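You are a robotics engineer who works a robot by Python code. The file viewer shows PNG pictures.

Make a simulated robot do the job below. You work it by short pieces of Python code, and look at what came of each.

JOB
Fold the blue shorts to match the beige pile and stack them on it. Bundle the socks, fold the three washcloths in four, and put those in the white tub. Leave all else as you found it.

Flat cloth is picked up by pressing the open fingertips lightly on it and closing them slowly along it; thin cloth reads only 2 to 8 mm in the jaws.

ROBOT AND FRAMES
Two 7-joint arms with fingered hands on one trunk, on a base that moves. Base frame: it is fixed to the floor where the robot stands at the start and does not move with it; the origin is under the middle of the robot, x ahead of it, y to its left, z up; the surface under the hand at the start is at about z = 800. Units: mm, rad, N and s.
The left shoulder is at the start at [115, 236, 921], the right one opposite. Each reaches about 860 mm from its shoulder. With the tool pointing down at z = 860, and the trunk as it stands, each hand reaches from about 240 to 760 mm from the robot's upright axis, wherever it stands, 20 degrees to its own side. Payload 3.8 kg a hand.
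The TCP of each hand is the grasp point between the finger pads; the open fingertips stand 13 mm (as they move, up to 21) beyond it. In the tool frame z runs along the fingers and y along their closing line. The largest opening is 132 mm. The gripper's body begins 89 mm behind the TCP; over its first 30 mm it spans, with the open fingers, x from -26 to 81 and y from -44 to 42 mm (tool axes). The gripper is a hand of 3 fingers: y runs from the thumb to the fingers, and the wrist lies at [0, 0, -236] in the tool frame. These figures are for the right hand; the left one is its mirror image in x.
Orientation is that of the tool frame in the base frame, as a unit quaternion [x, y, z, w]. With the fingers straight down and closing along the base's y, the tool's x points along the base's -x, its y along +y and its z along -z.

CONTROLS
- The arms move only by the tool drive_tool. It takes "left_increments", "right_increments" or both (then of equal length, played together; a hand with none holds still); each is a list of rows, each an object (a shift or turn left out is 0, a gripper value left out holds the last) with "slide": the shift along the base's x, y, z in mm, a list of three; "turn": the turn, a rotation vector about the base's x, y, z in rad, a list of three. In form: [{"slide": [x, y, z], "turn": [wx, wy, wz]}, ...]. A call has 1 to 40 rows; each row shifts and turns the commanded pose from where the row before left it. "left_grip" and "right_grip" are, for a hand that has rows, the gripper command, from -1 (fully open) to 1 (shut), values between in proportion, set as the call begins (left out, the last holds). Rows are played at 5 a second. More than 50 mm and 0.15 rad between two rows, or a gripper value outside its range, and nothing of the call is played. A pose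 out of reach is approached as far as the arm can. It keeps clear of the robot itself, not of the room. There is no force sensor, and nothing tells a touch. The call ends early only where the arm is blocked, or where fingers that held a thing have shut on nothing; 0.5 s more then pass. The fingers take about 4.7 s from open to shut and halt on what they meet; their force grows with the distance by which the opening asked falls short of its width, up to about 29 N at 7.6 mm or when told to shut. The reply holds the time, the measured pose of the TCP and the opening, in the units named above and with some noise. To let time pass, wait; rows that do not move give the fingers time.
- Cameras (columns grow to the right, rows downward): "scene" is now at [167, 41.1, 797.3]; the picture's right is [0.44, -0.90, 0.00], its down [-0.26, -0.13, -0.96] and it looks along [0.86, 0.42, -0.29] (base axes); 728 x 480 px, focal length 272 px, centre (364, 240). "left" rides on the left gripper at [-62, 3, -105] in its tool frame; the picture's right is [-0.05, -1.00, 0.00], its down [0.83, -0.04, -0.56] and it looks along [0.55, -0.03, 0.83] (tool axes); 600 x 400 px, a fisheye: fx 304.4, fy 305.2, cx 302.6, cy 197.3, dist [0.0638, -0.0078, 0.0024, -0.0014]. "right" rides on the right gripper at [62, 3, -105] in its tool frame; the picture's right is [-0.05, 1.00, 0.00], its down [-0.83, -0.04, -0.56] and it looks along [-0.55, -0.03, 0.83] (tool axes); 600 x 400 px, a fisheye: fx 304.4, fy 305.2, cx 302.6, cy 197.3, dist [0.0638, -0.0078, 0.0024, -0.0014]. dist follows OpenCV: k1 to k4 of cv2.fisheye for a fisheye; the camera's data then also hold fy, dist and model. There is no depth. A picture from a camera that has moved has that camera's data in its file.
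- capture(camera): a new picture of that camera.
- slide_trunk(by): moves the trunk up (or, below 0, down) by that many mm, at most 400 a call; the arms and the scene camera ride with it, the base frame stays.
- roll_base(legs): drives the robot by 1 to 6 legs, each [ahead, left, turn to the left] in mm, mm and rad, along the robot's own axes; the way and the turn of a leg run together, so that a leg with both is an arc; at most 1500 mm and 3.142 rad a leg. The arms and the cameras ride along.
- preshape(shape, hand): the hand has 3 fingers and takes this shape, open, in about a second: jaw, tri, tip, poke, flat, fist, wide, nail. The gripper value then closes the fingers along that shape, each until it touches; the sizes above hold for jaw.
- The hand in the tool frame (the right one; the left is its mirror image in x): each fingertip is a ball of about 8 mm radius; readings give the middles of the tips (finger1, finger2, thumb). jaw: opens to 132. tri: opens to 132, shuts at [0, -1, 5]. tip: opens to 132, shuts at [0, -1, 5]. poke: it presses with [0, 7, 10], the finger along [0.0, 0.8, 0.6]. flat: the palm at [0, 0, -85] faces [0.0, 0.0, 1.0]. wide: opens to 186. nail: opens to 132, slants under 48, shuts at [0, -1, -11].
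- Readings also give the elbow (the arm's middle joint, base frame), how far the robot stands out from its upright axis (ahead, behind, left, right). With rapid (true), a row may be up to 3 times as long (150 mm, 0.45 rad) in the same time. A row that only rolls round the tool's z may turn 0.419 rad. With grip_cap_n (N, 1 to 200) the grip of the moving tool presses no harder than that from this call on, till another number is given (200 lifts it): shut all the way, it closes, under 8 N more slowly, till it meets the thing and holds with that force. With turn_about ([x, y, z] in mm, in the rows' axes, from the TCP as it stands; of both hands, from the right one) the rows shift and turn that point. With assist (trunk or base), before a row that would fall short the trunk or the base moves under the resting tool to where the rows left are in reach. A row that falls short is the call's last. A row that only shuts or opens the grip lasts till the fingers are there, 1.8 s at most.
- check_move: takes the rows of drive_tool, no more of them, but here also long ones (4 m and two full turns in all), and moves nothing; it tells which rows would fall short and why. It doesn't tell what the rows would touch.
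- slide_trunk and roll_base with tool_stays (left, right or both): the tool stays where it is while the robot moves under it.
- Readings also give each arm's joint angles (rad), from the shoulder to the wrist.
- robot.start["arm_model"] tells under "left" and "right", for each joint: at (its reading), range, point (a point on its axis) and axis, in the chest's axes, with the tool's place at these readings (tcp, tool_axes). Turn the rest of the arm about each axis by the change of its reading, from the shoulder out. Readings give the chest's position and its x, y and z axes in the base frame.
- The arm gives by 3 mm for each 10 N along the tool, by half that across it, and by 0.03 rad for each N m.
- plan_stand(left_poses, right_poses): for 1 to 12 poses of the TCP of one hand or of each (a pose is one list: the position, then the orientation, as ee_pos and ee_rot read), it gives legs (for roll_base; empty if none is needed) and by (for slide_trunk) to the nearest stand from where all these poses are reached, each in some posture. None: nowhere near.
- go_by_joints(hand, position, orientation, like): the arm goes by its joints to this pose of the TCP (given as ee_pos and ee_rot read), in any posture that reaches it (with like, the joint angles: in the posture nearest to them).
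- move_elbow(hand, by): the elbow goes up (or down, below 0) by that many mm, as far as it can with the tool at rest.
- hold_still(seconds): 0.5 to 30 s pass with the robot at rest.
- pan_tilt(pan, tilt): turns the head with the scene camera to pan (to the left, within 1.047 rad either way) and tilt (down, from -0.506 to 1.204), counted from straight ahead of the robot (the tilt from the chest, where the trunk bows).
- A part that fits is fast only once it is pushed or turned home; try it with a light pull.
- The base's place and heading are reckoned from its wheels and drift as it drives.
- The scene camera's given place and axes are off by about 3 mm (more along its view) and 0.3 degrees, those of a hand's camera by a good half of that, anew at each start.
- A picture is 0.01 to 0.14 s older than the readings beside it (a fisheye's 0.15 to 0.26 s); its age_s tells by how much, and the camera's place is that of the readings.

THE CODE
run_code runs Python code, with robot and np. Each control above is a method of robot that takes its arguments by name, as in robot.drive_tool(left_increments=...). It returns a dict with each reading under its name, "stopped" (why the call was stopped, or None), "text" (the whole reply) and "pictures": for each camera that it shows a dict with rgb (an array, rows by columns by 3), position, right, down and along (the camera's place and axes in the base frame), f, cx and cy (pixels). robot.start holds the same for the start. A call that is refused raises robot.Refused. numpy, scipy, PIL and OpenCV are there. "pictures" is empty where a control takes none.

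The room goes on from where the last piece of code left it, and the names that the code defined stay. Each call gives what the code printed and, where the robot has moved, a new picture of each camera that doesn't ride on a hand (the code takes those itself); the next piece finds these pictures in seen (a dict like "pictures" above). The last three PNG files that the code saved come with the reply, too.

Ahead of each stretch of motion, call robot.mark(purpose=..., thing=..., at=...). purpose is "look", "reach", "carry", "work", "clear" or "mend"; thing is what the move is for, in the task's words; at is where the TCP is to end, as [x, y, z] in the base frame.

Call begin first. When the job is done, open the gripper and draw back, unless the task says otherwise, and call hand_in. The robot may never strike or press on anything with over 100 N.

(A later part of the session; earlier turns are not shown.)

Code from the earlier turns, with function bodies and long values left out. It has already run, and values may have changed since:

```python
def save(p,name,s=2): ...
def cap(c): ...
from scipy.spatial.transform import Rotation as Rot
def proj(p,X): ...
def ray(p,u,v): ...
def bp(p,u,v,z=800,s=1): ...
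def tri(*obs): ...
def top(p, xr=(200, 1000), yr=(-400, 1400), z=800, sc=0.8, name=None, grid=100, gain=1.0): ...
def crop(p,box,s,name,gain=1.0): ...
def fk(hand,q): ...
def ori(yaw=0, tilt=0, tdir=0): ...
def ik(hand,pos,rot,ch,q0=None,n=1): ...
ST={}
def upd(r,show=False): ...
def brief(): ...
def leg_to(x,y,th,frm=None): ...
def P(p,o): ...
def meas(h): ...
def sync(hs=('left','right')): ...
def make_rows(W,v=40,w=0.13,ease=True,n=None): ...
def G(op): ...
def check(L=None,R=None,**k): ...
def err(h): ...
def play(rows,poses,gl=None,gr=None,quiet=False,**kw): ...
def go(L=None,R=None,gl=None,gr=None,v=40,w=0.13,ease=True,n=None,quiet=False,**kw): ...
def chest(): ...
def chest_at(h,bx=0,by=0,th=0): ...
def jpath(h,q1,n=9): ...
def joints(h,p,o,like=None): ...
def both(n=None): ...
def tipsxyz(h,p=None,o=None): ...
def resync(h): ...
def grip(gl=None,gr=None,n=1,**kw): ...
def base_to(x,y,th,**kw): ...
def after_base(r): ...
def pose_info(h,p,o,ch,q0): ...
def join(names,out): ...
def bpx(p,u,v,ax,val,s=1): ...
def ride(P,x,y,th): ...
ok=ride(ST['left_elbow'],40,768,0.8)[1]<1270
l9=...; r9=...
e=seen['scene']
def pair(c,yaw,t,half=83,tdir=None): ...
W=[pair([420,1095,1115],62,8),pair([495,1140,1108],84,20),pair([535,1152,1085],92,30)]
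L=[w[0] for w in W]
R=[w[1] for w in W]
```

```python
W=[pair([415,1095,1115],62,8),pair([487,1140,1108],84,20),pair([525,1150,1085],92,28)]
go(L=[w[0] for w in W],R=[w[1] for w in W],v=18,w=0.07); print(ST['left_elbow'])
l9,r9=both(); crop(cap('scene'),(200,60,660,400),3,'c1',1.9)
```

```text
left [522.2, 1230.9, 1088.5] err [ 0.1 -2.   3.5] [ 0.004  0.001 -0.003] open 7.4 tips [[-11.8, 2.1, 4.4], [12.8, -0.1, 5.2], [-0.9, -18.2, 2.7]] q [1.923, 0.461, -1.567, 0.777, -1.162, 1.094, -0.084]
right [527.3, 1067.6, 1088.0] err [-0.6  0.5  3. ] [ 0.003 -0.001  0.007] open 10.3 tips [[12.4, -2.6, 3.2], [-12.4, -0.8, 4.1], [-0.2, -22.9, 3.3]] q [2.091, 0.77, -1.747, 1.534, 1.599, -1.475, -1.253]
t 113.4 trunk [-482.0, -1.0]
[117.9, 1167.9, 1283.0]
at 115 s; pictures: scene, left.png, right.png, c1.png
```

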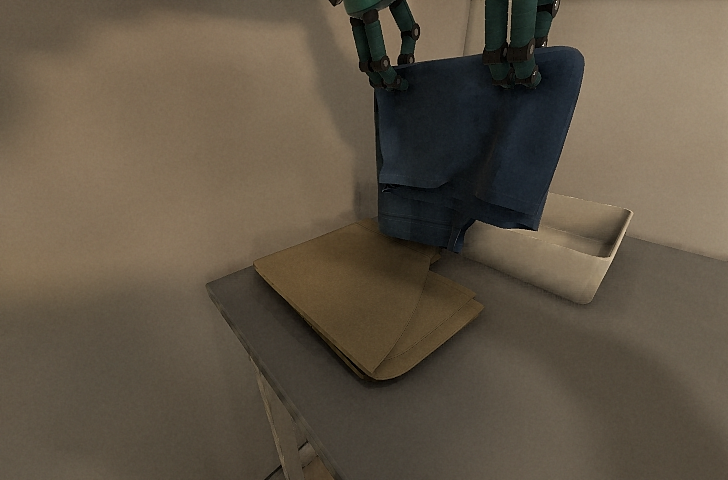

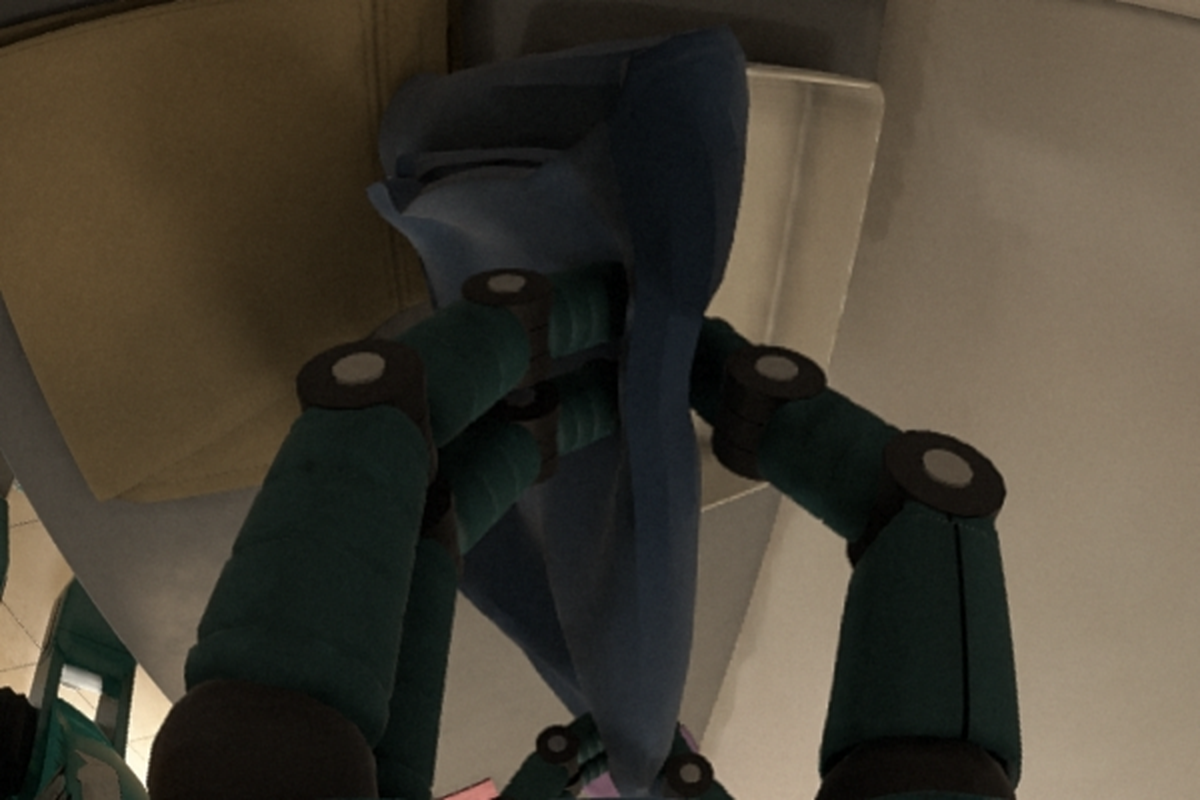

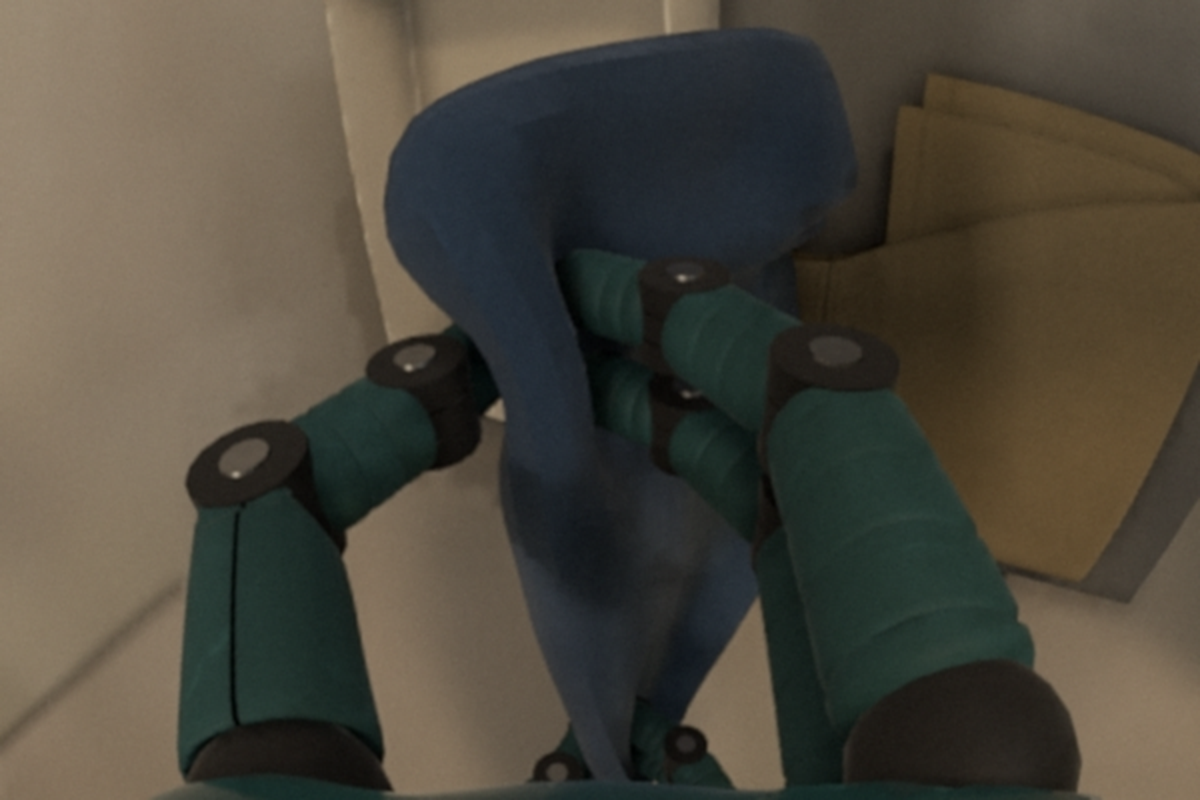

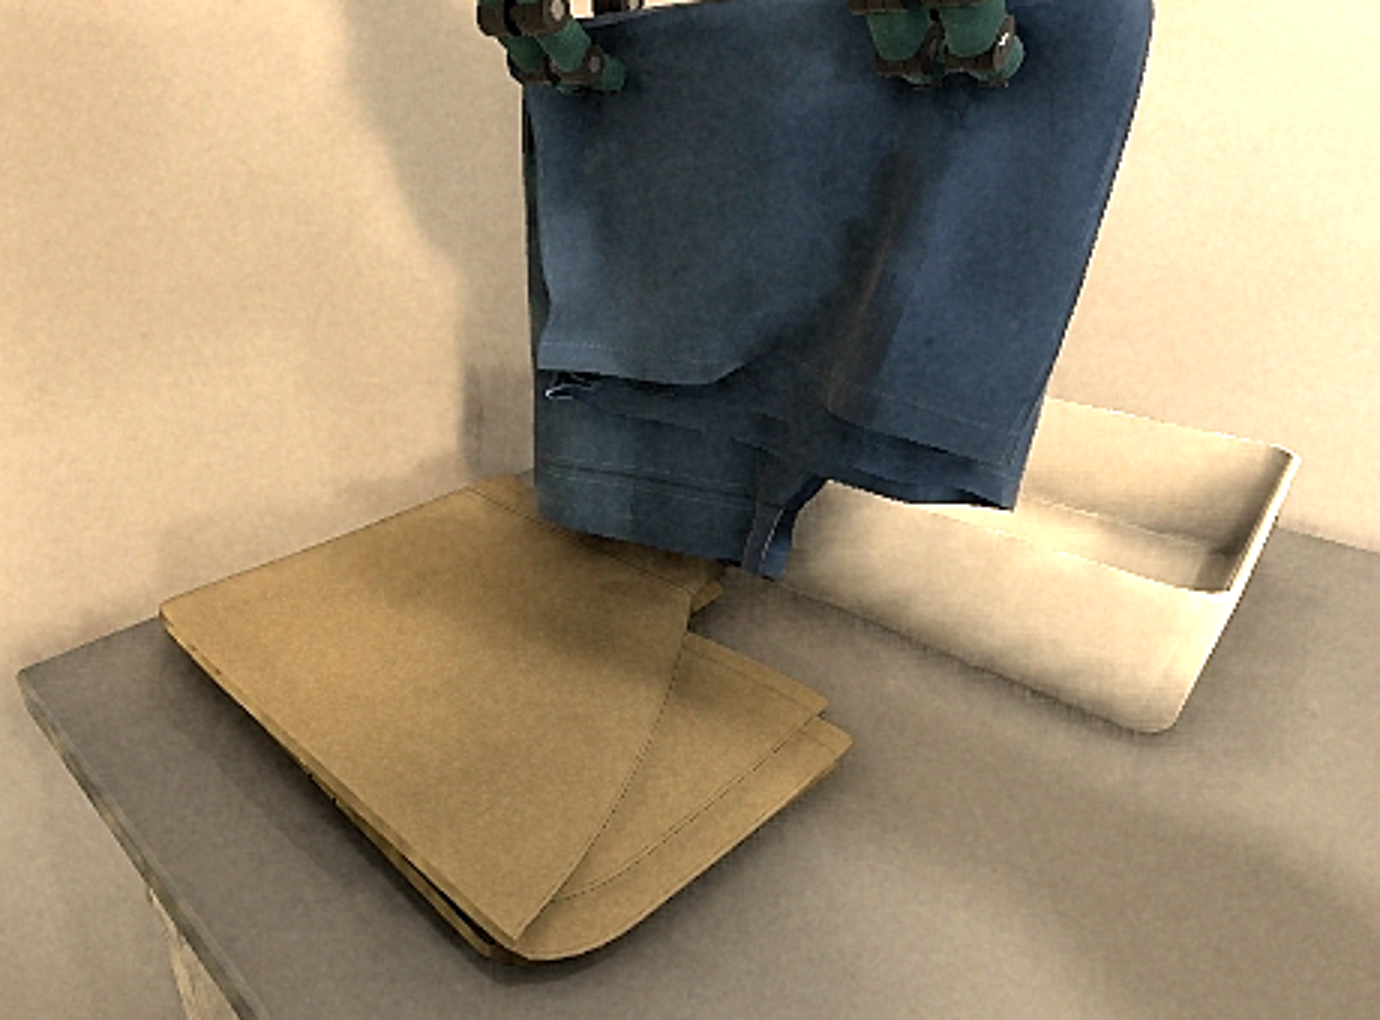

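```python
e=seen['scene']
print('band corner',tri((e,379,230),(l9,415,75,2)),'pile far-left',bp(e,366,218,832).round(), 'left edge in L cam',bp(l9,30,40,832,2).round(),bp(l9,200,2,832,2).round())
sync()
W=[pair([528,1152,1064],92,28),pair([500,1152,1036],92,29),pair([440,1152,975],92,32)]
L=[w[0] for w in W];R=[w[1] for w in W]
r=check(L=L,R=R,v=14,w=0.07)
go(L=L,R=R,v=14,w=0.07); print(ST['left_elbow'])
l9,r9=both(); crop(cap('scene'),(200,60,660,400),3,'c1',1.9)
```

```text
band corner (array([ 537.2, 1269.7,  823.3]), [4.9, 4.9]) pile far-left [ 539. 1320.  832.] left edge in L cam [ 342. 1309.  832.] [ 430. 1313.  832.]
13 rows: every row is in reach
left fingertips at the last pose, as now bent (base frame): [[436.0, 1249.0, 967.0], [439.0, 1225.0, 967.0], [453.0, 1238.0, 979.0]]
right fingertips at the last pose, as now bent (base frame): [[447.0, 1056.0, 970.0], [446.0, 1080.0, 969.0], [464.0, 1069.0, 982.0]]
left [437.9, 1235.5, 975.0] err [0.8 0.6 0. ] [-0.    -0.008  0.002] open 7.4 tips [[-11.8, 2.1, 4.4], [12.8, -0.1, 5.2], [0.0, -18.8, 2.5]] q [1.808, 0.794, -1.752, 1.44, -1.408, 0.668, 0.251]
right [443.7, 1070.5, 975.2] err [0.8 1.4 0.2] [ 0.004 -0.002 -0.003] open 10.1 tips [[12.4, -2.6, 3.2], [-12.4, -0.8, 4.1], [-0.2, -22.9, 3.3]] q [1.997, 0.56, -1.817, 1.705, 1.44, -1.429, -0.833]
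t 118.1 trunk [-482.0, -1.0]
[27.0, 1239.0, 1268.0]
at 119 s; pictures: scene, left.png, right.png, c1.png
```

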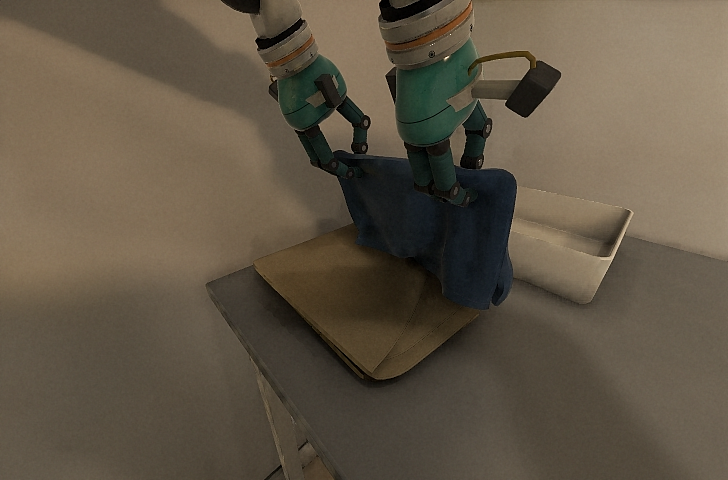

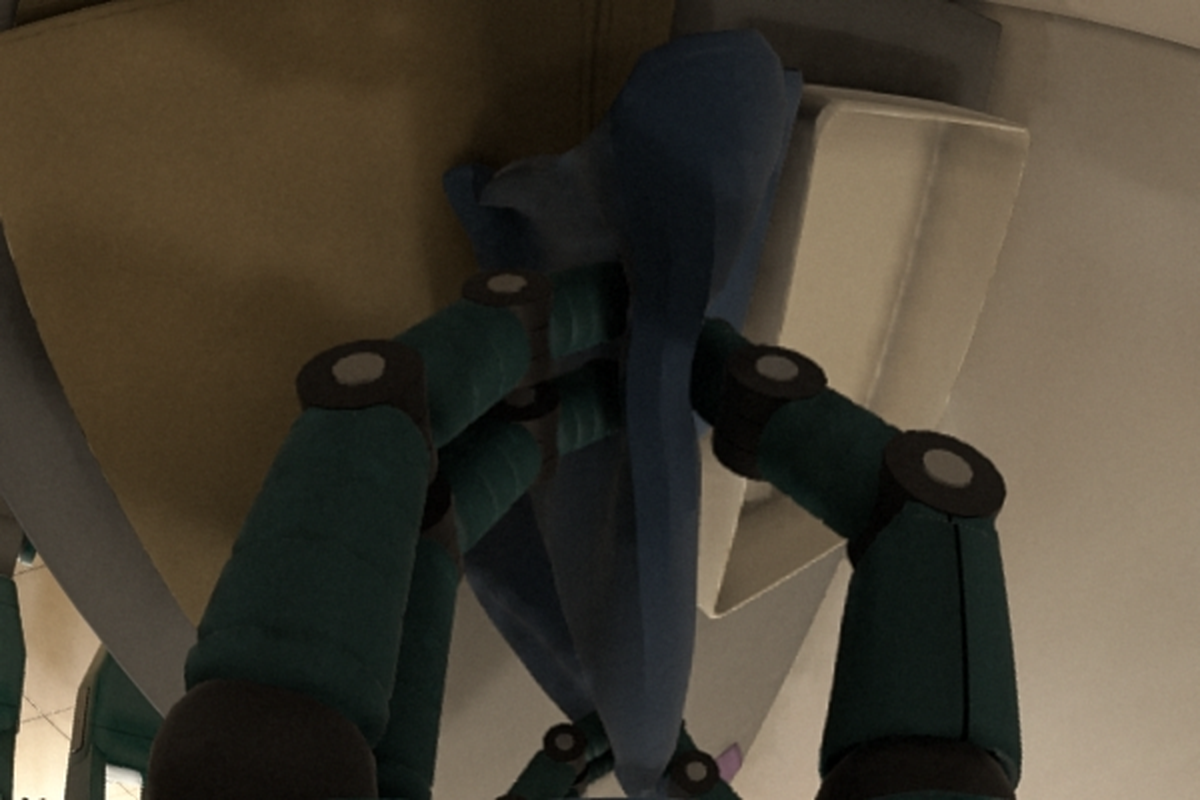

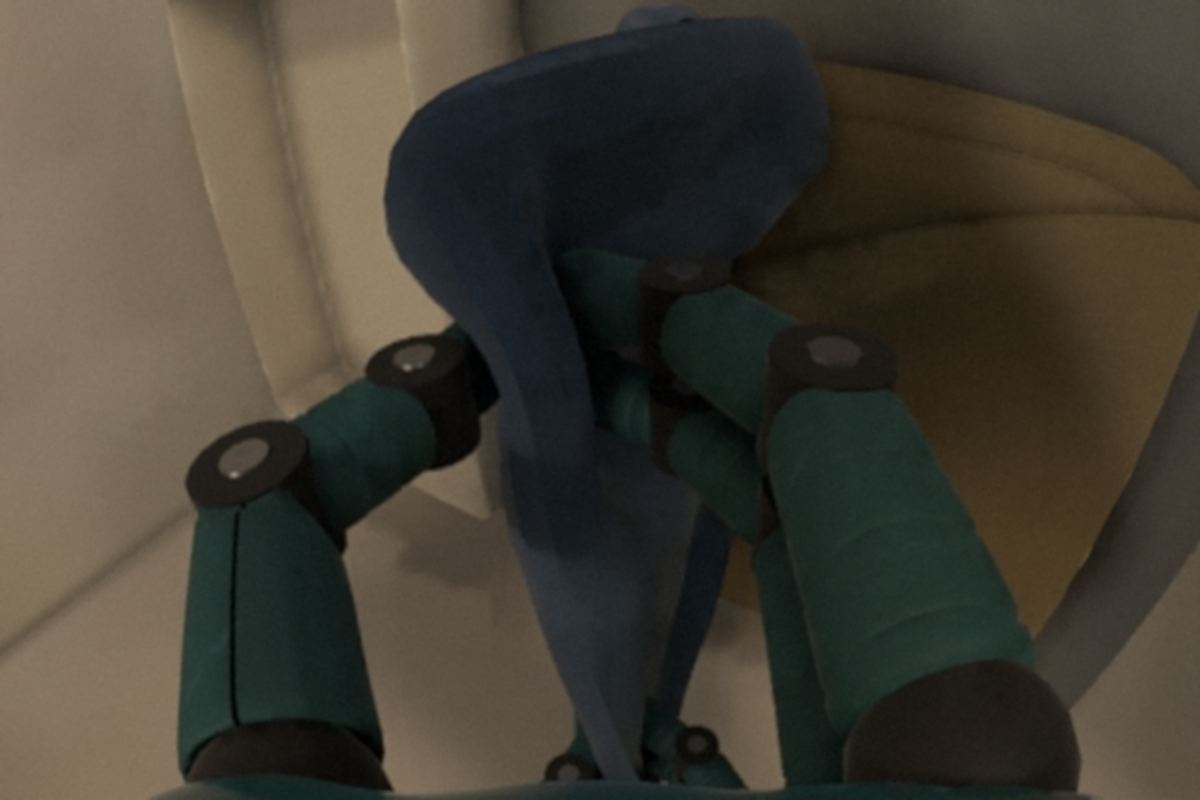

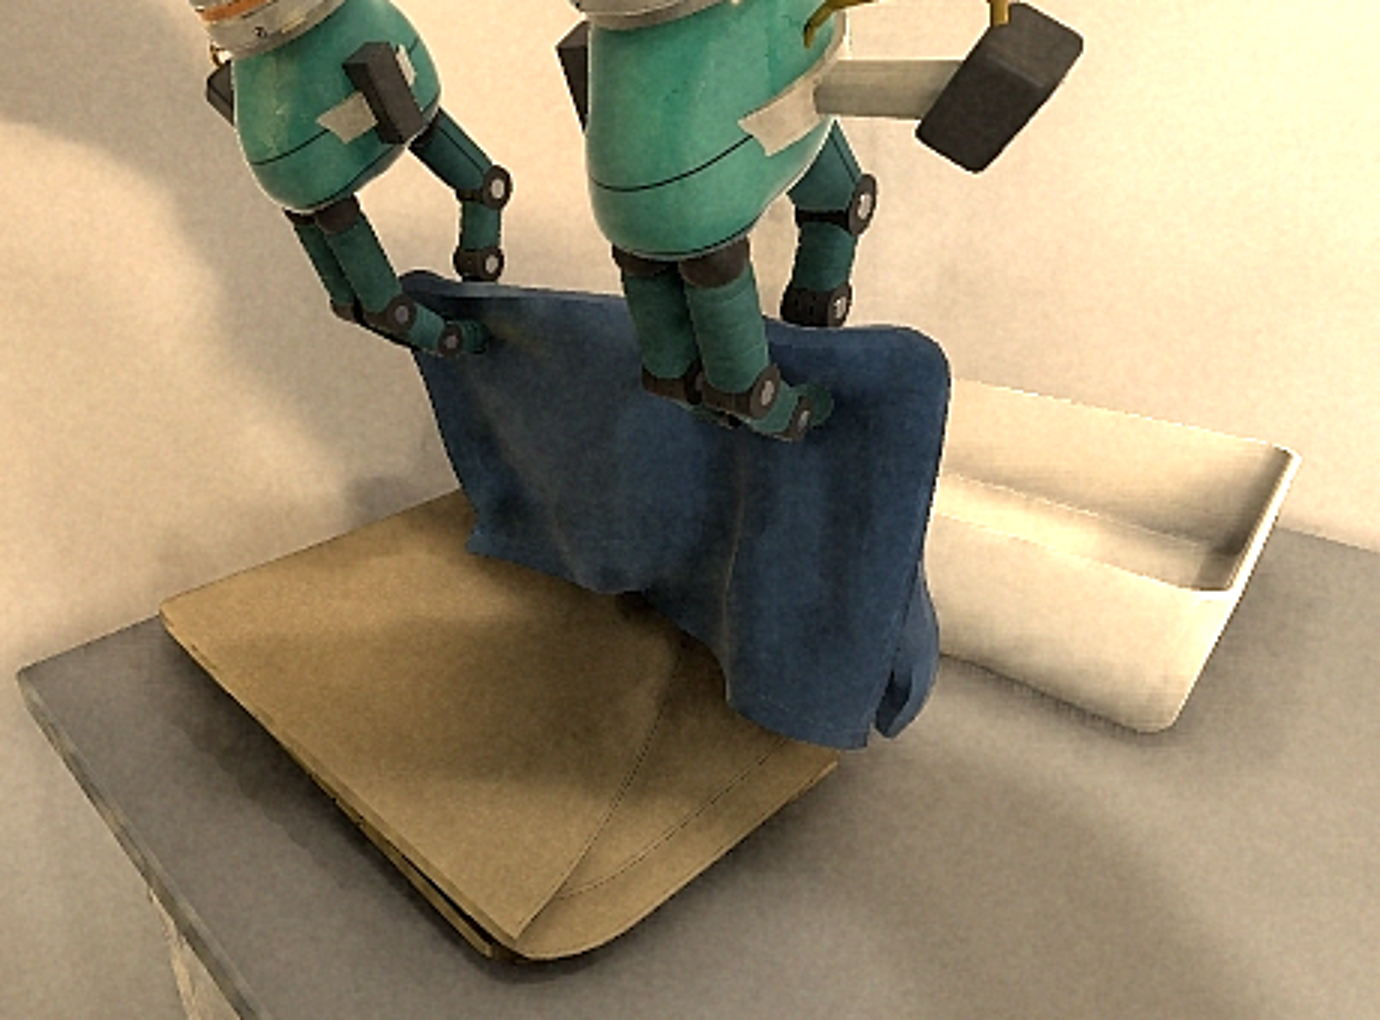

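```python
W=[pair([405,1153,958],92,34),pair([365,1153,910],92,38),pair([337,1152,859],92,42)]
L=[w[0] for w in W];R=[w[1] for w in W]
r=check(L=L,R=R,v=13,w=0.07)
print(ik('left',L[-1][0],L[-1][1],chest(),ST['left_joint angles']))
go(L=L,R=R,v=13,w=0.07); print(ST['left_elbow'])
l9,r9=both(); crop(cap('scene'),(160,100,620,440),3,'c1',1.9)
```

```text
14 rows: every row is in reach
left fingertips at the last pose, as now bent (base frame): [[334.0, 1249.0, 851.0], [337.0, 1225.0, 852.0], [349.0, 1237.0, 866.0]]
right fingertips at the last pose, as now bent (base frame): [[345.0, 1056.0, 855.0], [343.0, 1080.0, 854.0], [359.0, 1069.0, 870.0]]
(np.float64(0.0021021547059965487), array([ 1.29412438,  1.05296785, -1.52206684,  1.81145333, -2.20306415,
        0.49646381,  0.63259597]))
left [333.9, 1236.3, 858.2] err [-0.2  1.4 -0.8] [-0.001 -0.004  0.003] open 7.4 tips [[-11.8, 2.1, 4.4], [12.8, -0.1, 5.2], [0.0, -18.8, 2.5]] q [1.442, 1.047, -1.73, 1.808, -2.299, 0.393, 0.826]
right [339.5, 1068.7, 859.6] err [-0.4 -0.4  0.6] [-0.001 -0.004 -0.004] open 10.1 tips [[12.4, -3.0, 4.1], [-12.3, -2.8, 3.3], [-0.2, -22.9, 3.3]] q [1.869, 0.112, -1.932, 1.6, 1.307, -1.532, -0.447]
t 121.8 trunk [-482.0, -1.0]
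[-75.9, 1275.9, 1188.1]
at 122 s; pictures: scene, left.png, right.png, c1.png
```

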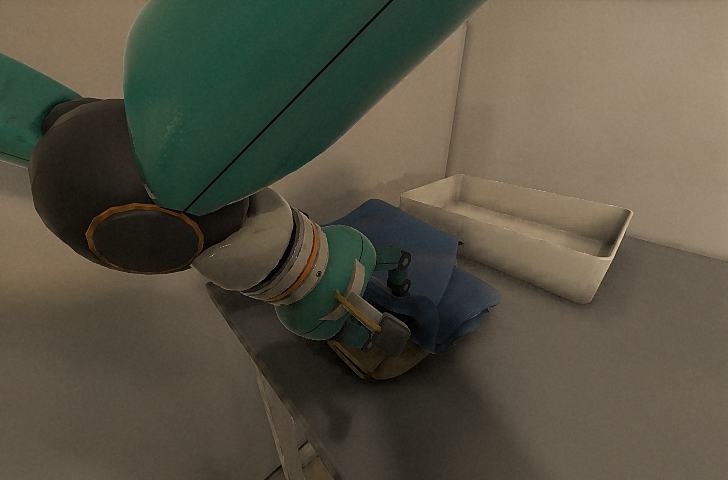

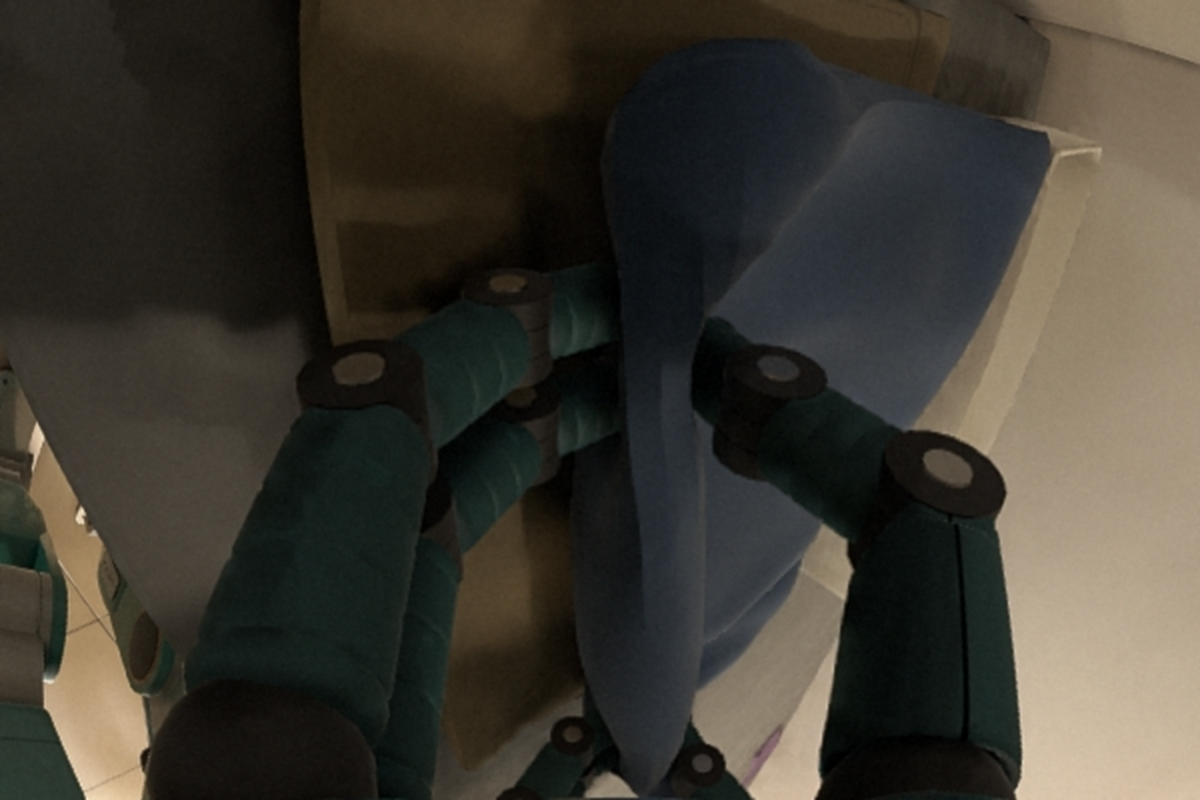

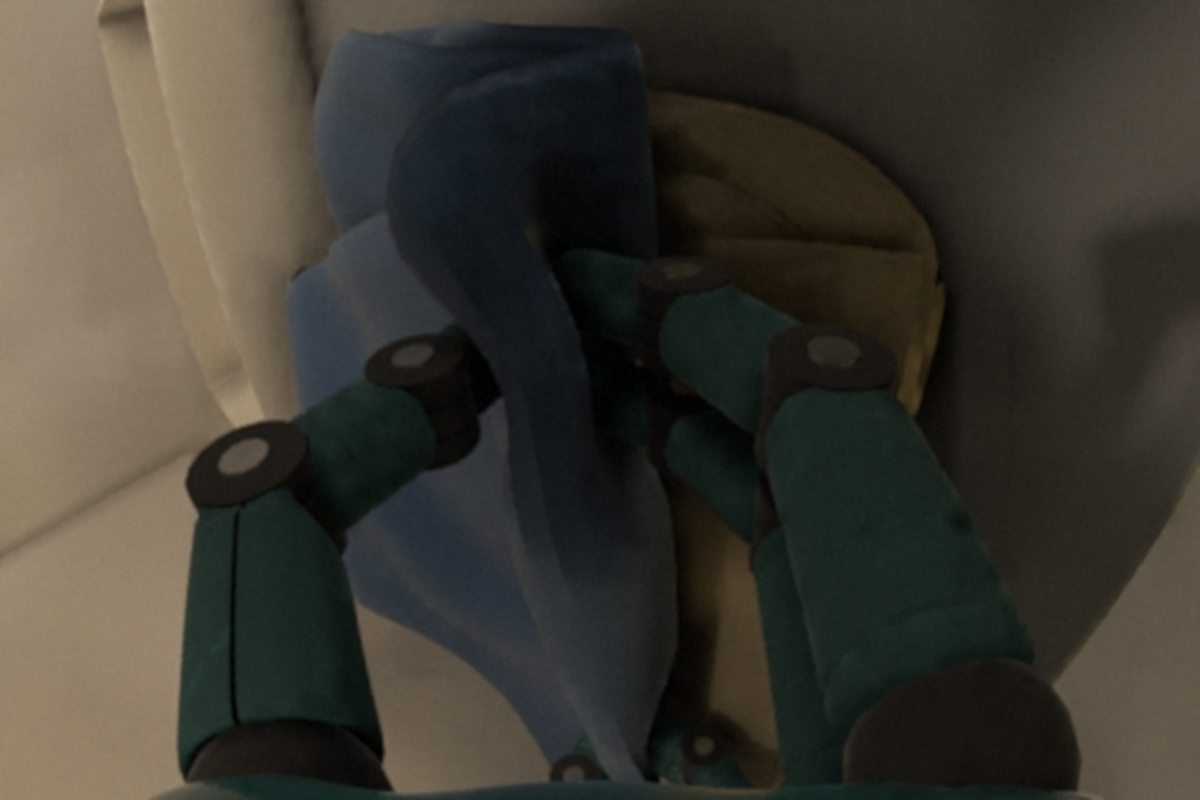

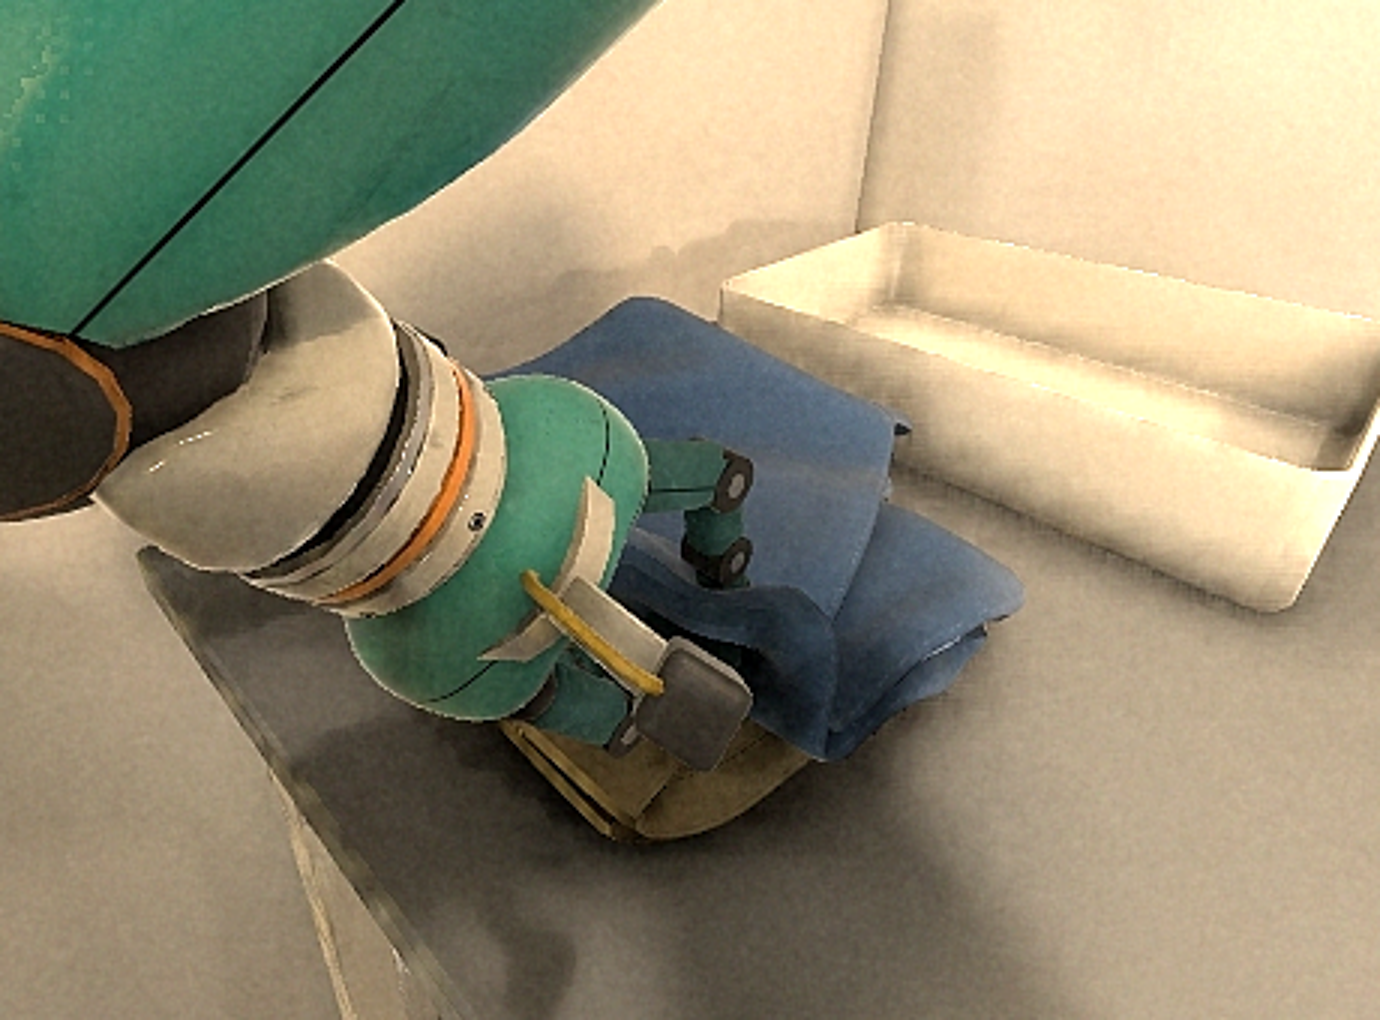

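```python
e=seen['scene']
print('band left',tri((e,372,199),(l9,1047,135,2)),'band right',tri((e,462,243),(r9,300,272,2)),'hem corner',tri((e,501,298),(r9,345,32,2)))
print('pile front L',bp(l9,300,60,826,2).round(),bp(l9,330,330,826,2).round(),'R',bp(r9,944,290,826,2).round(), 'pile far-left',bp(l9,948,18,832,2).round())
```

```text
band left (array([ 529.4, 1291.4,  888.5]), [3.2, 3.2]) band right (array([ 595.9, 1122.1,  831.4]), [0.4, 0.4]) hem corner (array([ 498.9, 1004. ,  828. ]), [4.0, 4.0])
pile front L [ 289. 1292.  826.] [ 290. 1241.  826.] R [ 285. 1048.  826.] pile far-left [ 554. 1332.  832.]
at 122 s; pictures: none, as the robot has not moved
```

```python
es=[cap('scene') for i in range(4)]; e=dict(es[0]); e['rgb']=np.mean([x['rgb'] for x in es],0).astype(np.uint8)
crop(e,(320,180,520,360),6,'c1',2.2)
ls=[cap('left') for i in range(4)]; l9=dict(ls[0]); l9['rgb']=np.mean([x['rgb'] for x in ls],0).astype(np.uint8)
crop(l9,(330,0,580,260),4,'c2',2.4)
rs=[cap('right') for i in range(4)]; r9=dict(rs[0]); r9['rgb']=np.mean([x['rgb'] for x in rs],0).astype(np.uint8)
crop(r9,(100,0,400,400),3,'c3',2.4)
print(l9['position'],r9['position'],e['position'])
```

```text
[ 258.8 1294.5  934.1] [ 267.7 1005.   934.5] [ 177.   916.7 1071.6]
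at 122 s; pictures: c1.png, c2.png, c3.png
```

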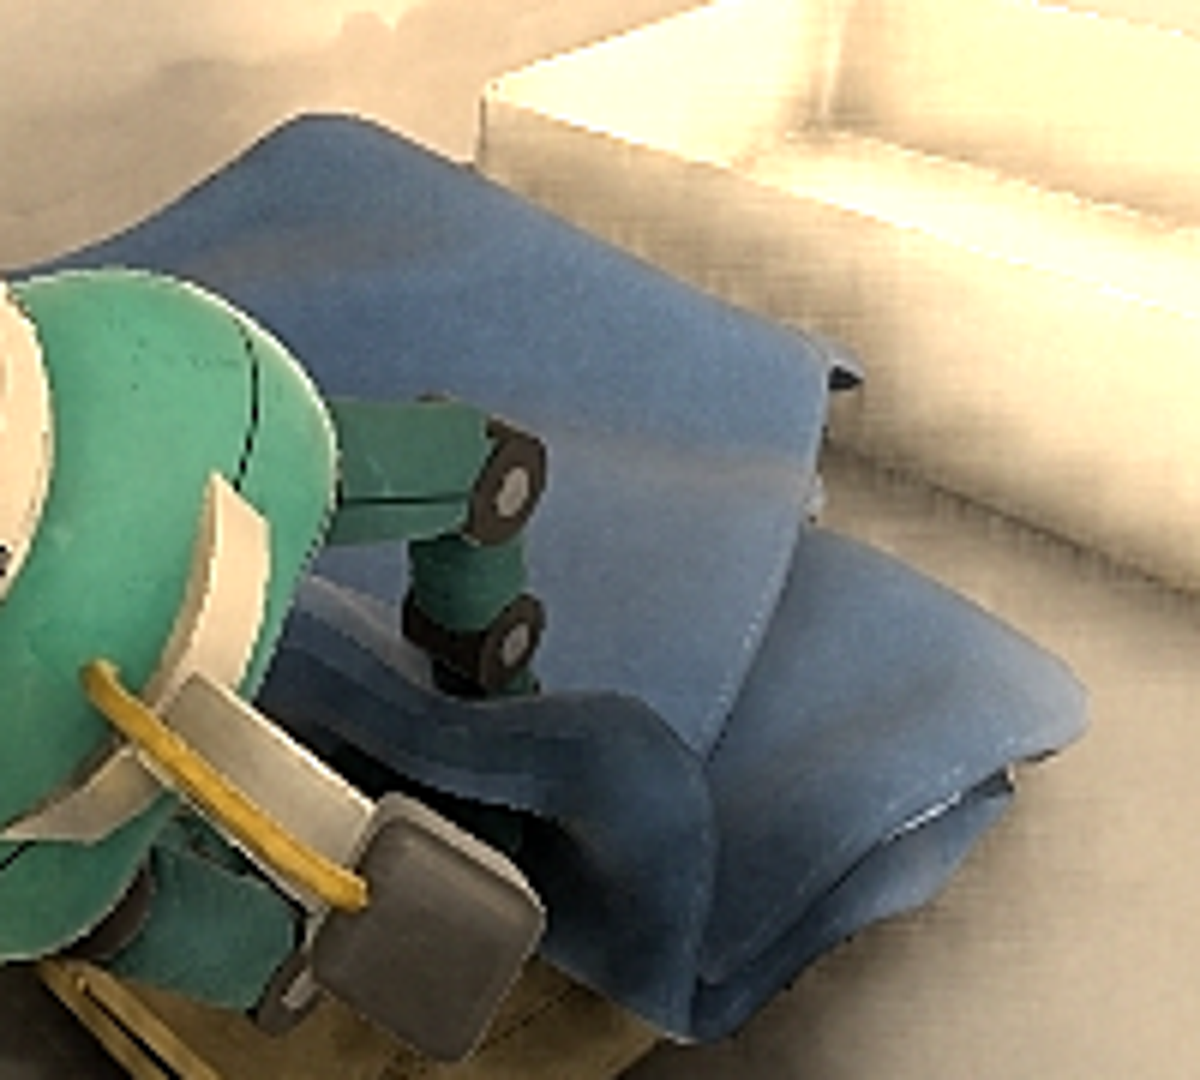

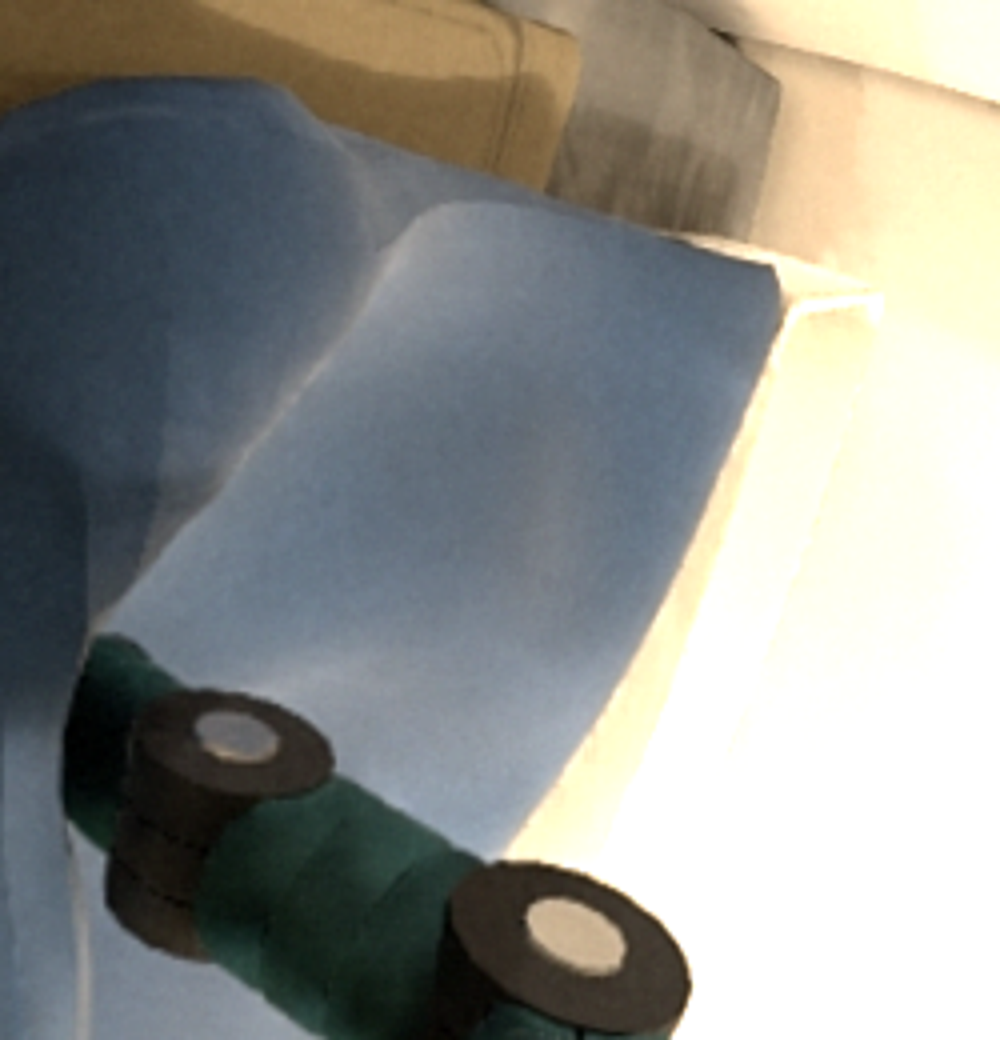

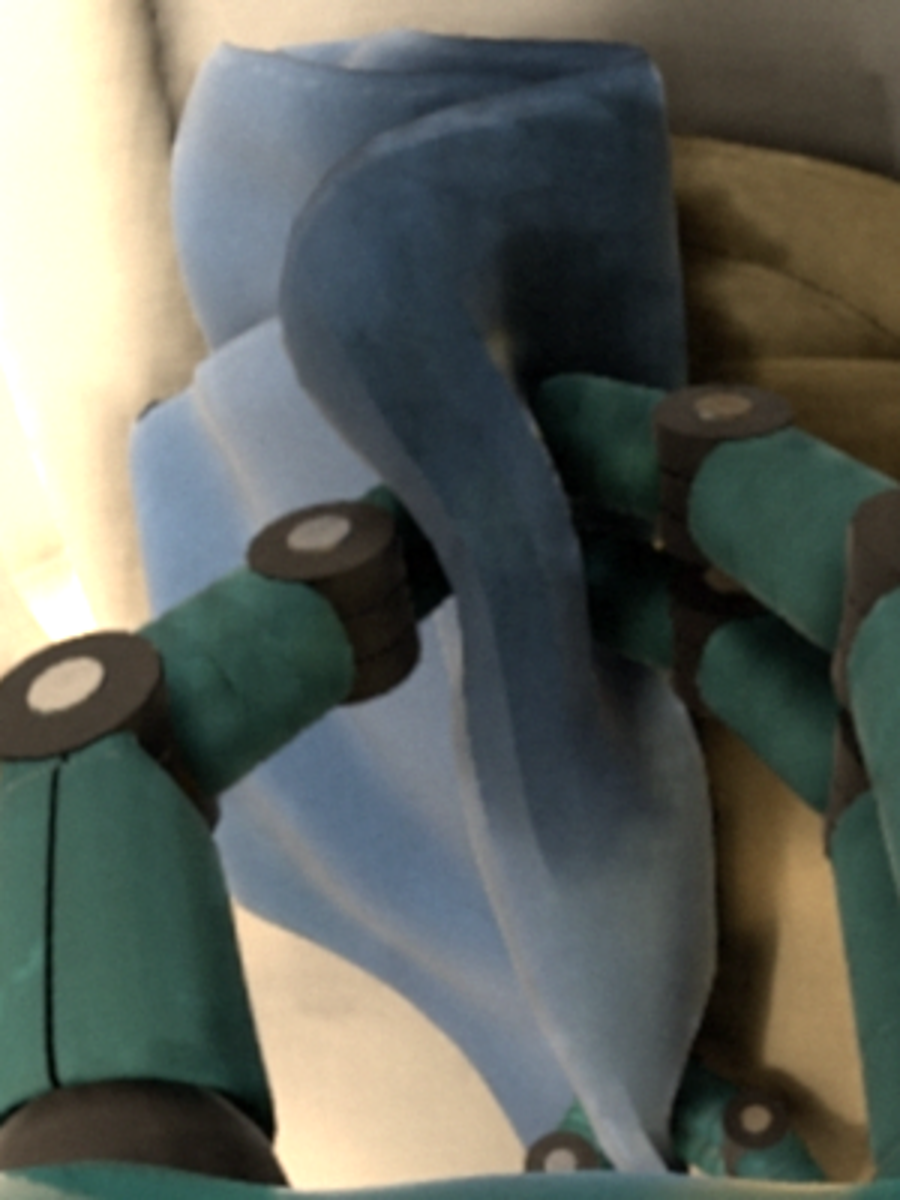

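```python
def sil(p,pts,y):
    # rays along a silhouette, cut by the plane y=const -> line (origin xz, direction xz)
    return [ray(p,*q) for q in pts]
sp=[(320+a/6,180+b/6) for a,b in [(370,122),(470,168),(600,230),(720,295),(810,340)]]
lp=[(330+a/4,b/4) for a,b in [(782,300),(740,420),(680,560),(610,700),(520,850)]]
rp=[(100+a/3,b/3) for a,b in [(132,430),(138,520),(155,610),(215,830),(232,900)]]
for q in sp:
    d=ray(e,*q); best=[]
    for cam,pts in((l9,lp),(r9,rp)):
        b=None
        for i in range(len(pts)-1):
            for s in np.linspace(0,1,20):
                u=np.array(pts[i])*(1-s)+np.array(pts[i+1])*s
                X,res=tri((e,*q),(cam,*u))
                if b is None or res[0]<b[1]: b=(X,res[0])
        best.append(b)
    print(best)
```

```text
[(array([ 521.5, 1256.2,  894. ]), 0.1), (array([ 560.8, 1294.7,  873.8]), 0.1)]
[(array([ 524.4, 1216.6,  889.8]), 0.1), (array([ 569.1, 1254.7,  866.4]), 0.3)]
[(array([ 529.8, 1171.5,  883.1]), 0.1), (array([ 571.3, 1200.1,  860.8]), 1.1)]
[(array([ 545. , 1139.9,  873.3]), 3.8), (array([ 568.9, 1154.1,  856.1]), 0.0)]
[(array([ 568.9, 1124.3,  863.2]), 9.4), (array([ 581.5, 1129.8,  846.1]), 0.0)]
at 122 s; pictures: none, as the robot has not moved
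```

```python
W=[pair([316,1153,860],92,42)]
L=[w[0] for w in W];R=[w[1] for w in W]
r=check(L=L,R=R,v=8,w=0.07)
go(L=L,R=R,v=8,w=0.07); print(ST['left_elbow'])
def avg(c,n=3):
    xs=[cap(c) for i in range(n)]; p=dict(xs[-1]); p['rgb']=np.mean([x['rgb'] for x in xs],0).astype(np.uint8); return p
e=avg('scene'); crop(e,(320,180,520,360),6,'c1',2.2)
l9=avg('left'); crop(l9,(280,0,580,360),3,'c2',2.4)
```

```text
5 rows: every row is in reach
left fingertips at the last pose, as now bent (base frame): [[313.0, 1250.0, 852.0], [316.0, 1226.0, 853.0], [328.0, 1238.0, 867.0]]
right fingertips at the last pose, as now bent (base frame): [[324.0, 1057.0, 856.0], [322.0, 1081.0, 856.0], [338.0, 1070.0, 870.0]]
left [313.1, 1237.6, 858.7] err [-0.   1.7 -1.3] [ 0.002 -0.004  0.004] open 7.4 tips [[-11.8, 2.1, 4.4], [12.8, -0.1, 5.2], [0.0, -18.8, 2.5]] q [1.426, 1.101, -1.737, 1.864, -2.344, 0.386, 0.85]
right [319.6, 1069.7, 859.5] err [ 0.7 -0.4 -0.5] [-0.004 -0.004 -0.005] open 10.1 tips [[12.4, -3.0, 4.1], [-12.3, -2.8, 3.3], [-0.2, -22.9, 3.3]] q [1.868, 0.066, -1.913, 1.581, 1.323, -1.557, -0.429]
t 123.3 trunk [-482.0, -1.0]
[-95.0, 1277.0, 1191.9]
at 123 s; pictures: scene, c1.png, c2.png
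```

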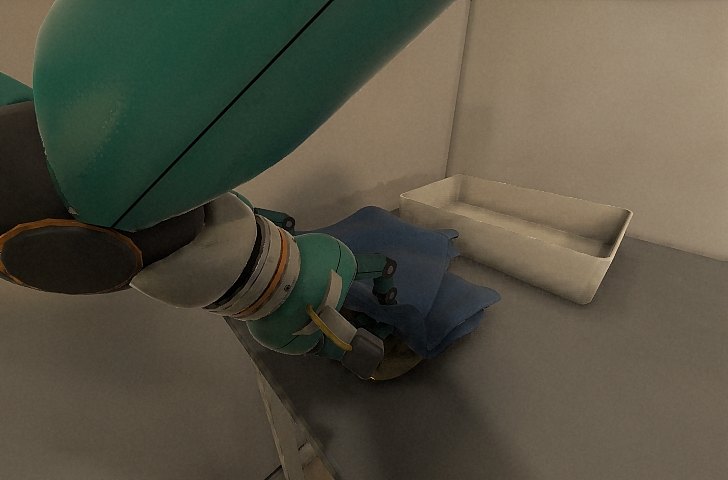

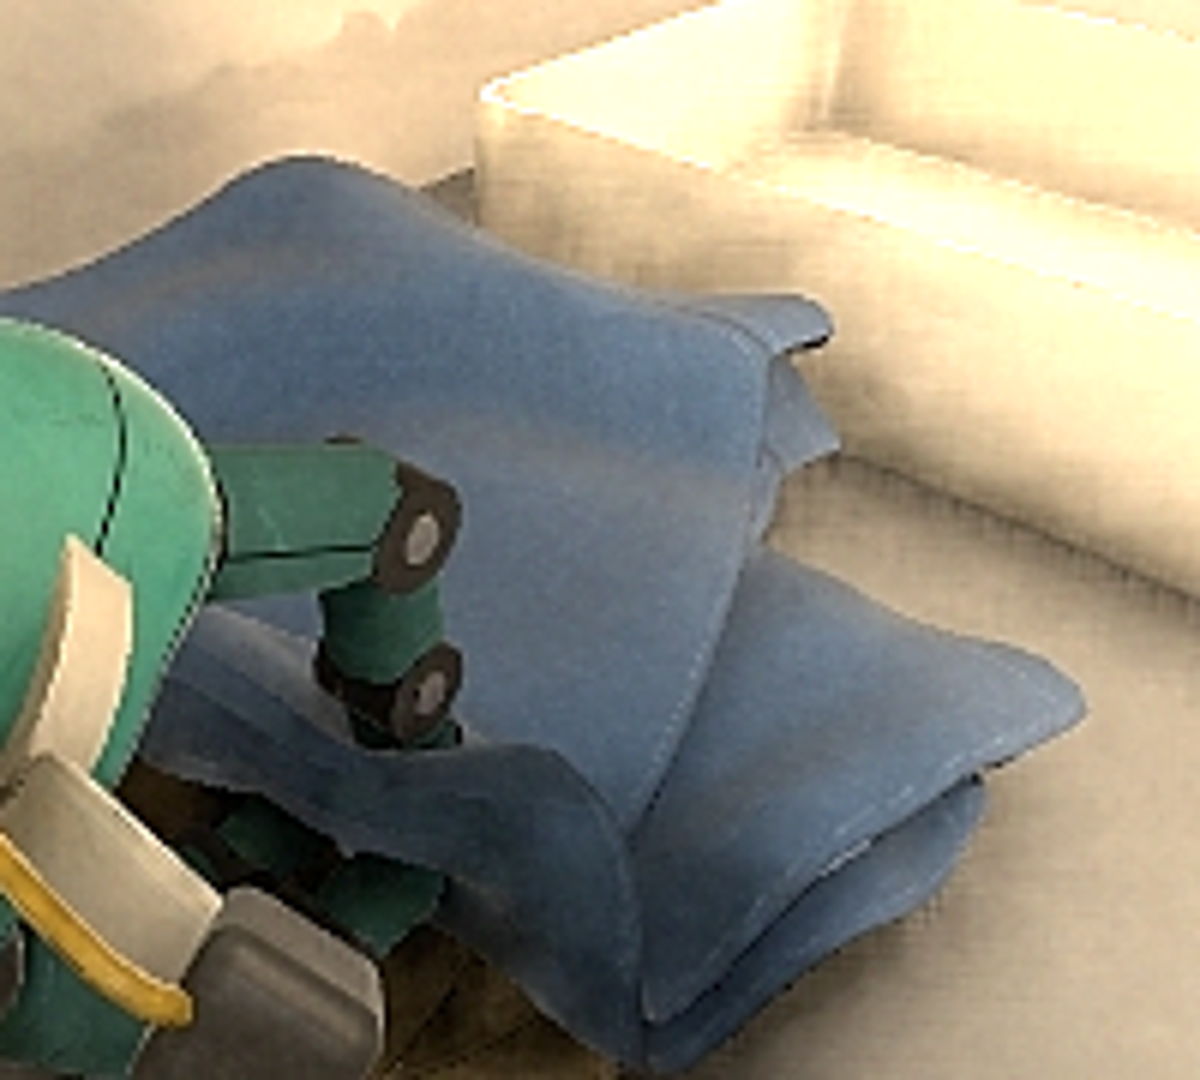

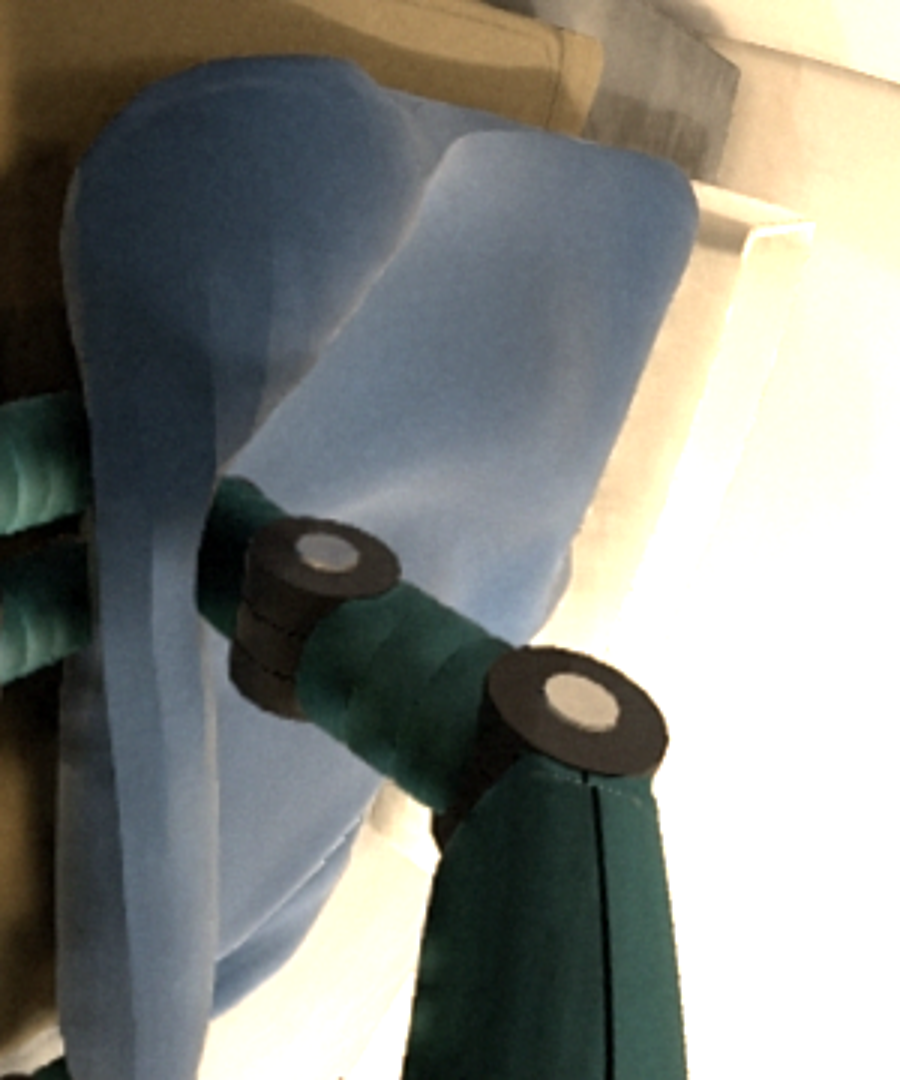

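```python
robot.mark(purpose="clear", thing="folded blue shorts", at=[262,1230,920])
W=[pair([312,1153,862],92,42),pair([290,1152,858],92,38),pair([252,1150,856],92,30),pair([245,1148,885],92,24),pair([290,1140,950],92,15)]
L=[w[0] for w in W];R=[w[1] for w in W]
r=check(L=L,R=R,v=10,w=0.07)
for w in L: pose_info('left',w[0].round(),w[1],chest(),ST['left_joint angles'])
```

```text
20 rows: every row is in reach
left fingertips at the last pose, as now bent (base frame): [[284.0, 1237.0, 942.0], [287.0, 1213.0, 942.0], [305.0, 1226.0, 949.0]]
right fingertips at the last pose, as now bent (base frame): [[297.0, 1044.0, 944.0], [295.0, 1068.0, 945.0], [316.0, 1057.0, 950.0]]
left [ 309. 1236.  862.] e 0 q [ 1.43  1.12 -1.74  1.88 -2.33  0.39  0.85] elbow [ -98. 1277. 1196.] wrist [ 151. 1230. 1038.] d 414
left [ 287. 1235.  858.] e 0 q [ 1.49  1.14 -1.81  1.92 -2.24  0.41  0.79] elbow [-102. 1277. 1211.] wrist [ 142. 1230. 1044.] d 405
left [ 249. 1233.  856.] e 0 q [ 1.57  1.19 -1.88  1.97 -2.03  0.5   0.63] elbow [-110. 1276. 1232.] wrist [ 131. 1229. 1061.] d 392
left [ 242. 1231.  885.] e 0 q [ 1.6   1.21 -1.79  1.99 -1.8   0.68  0.46] elbow [-112. 1274. 1244.] wrist [ 146. 1228. 1101.] d 389
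left [ 287. 1223.  950.] e 0 q [ 1.68  1.06 -1.59  1.81 -1.52  1.04  0.34] elbow [ -59. 1268. 1257.] wrist [ 226. 1221. 1178.] d 431
at 123 s; pictures: scene
```

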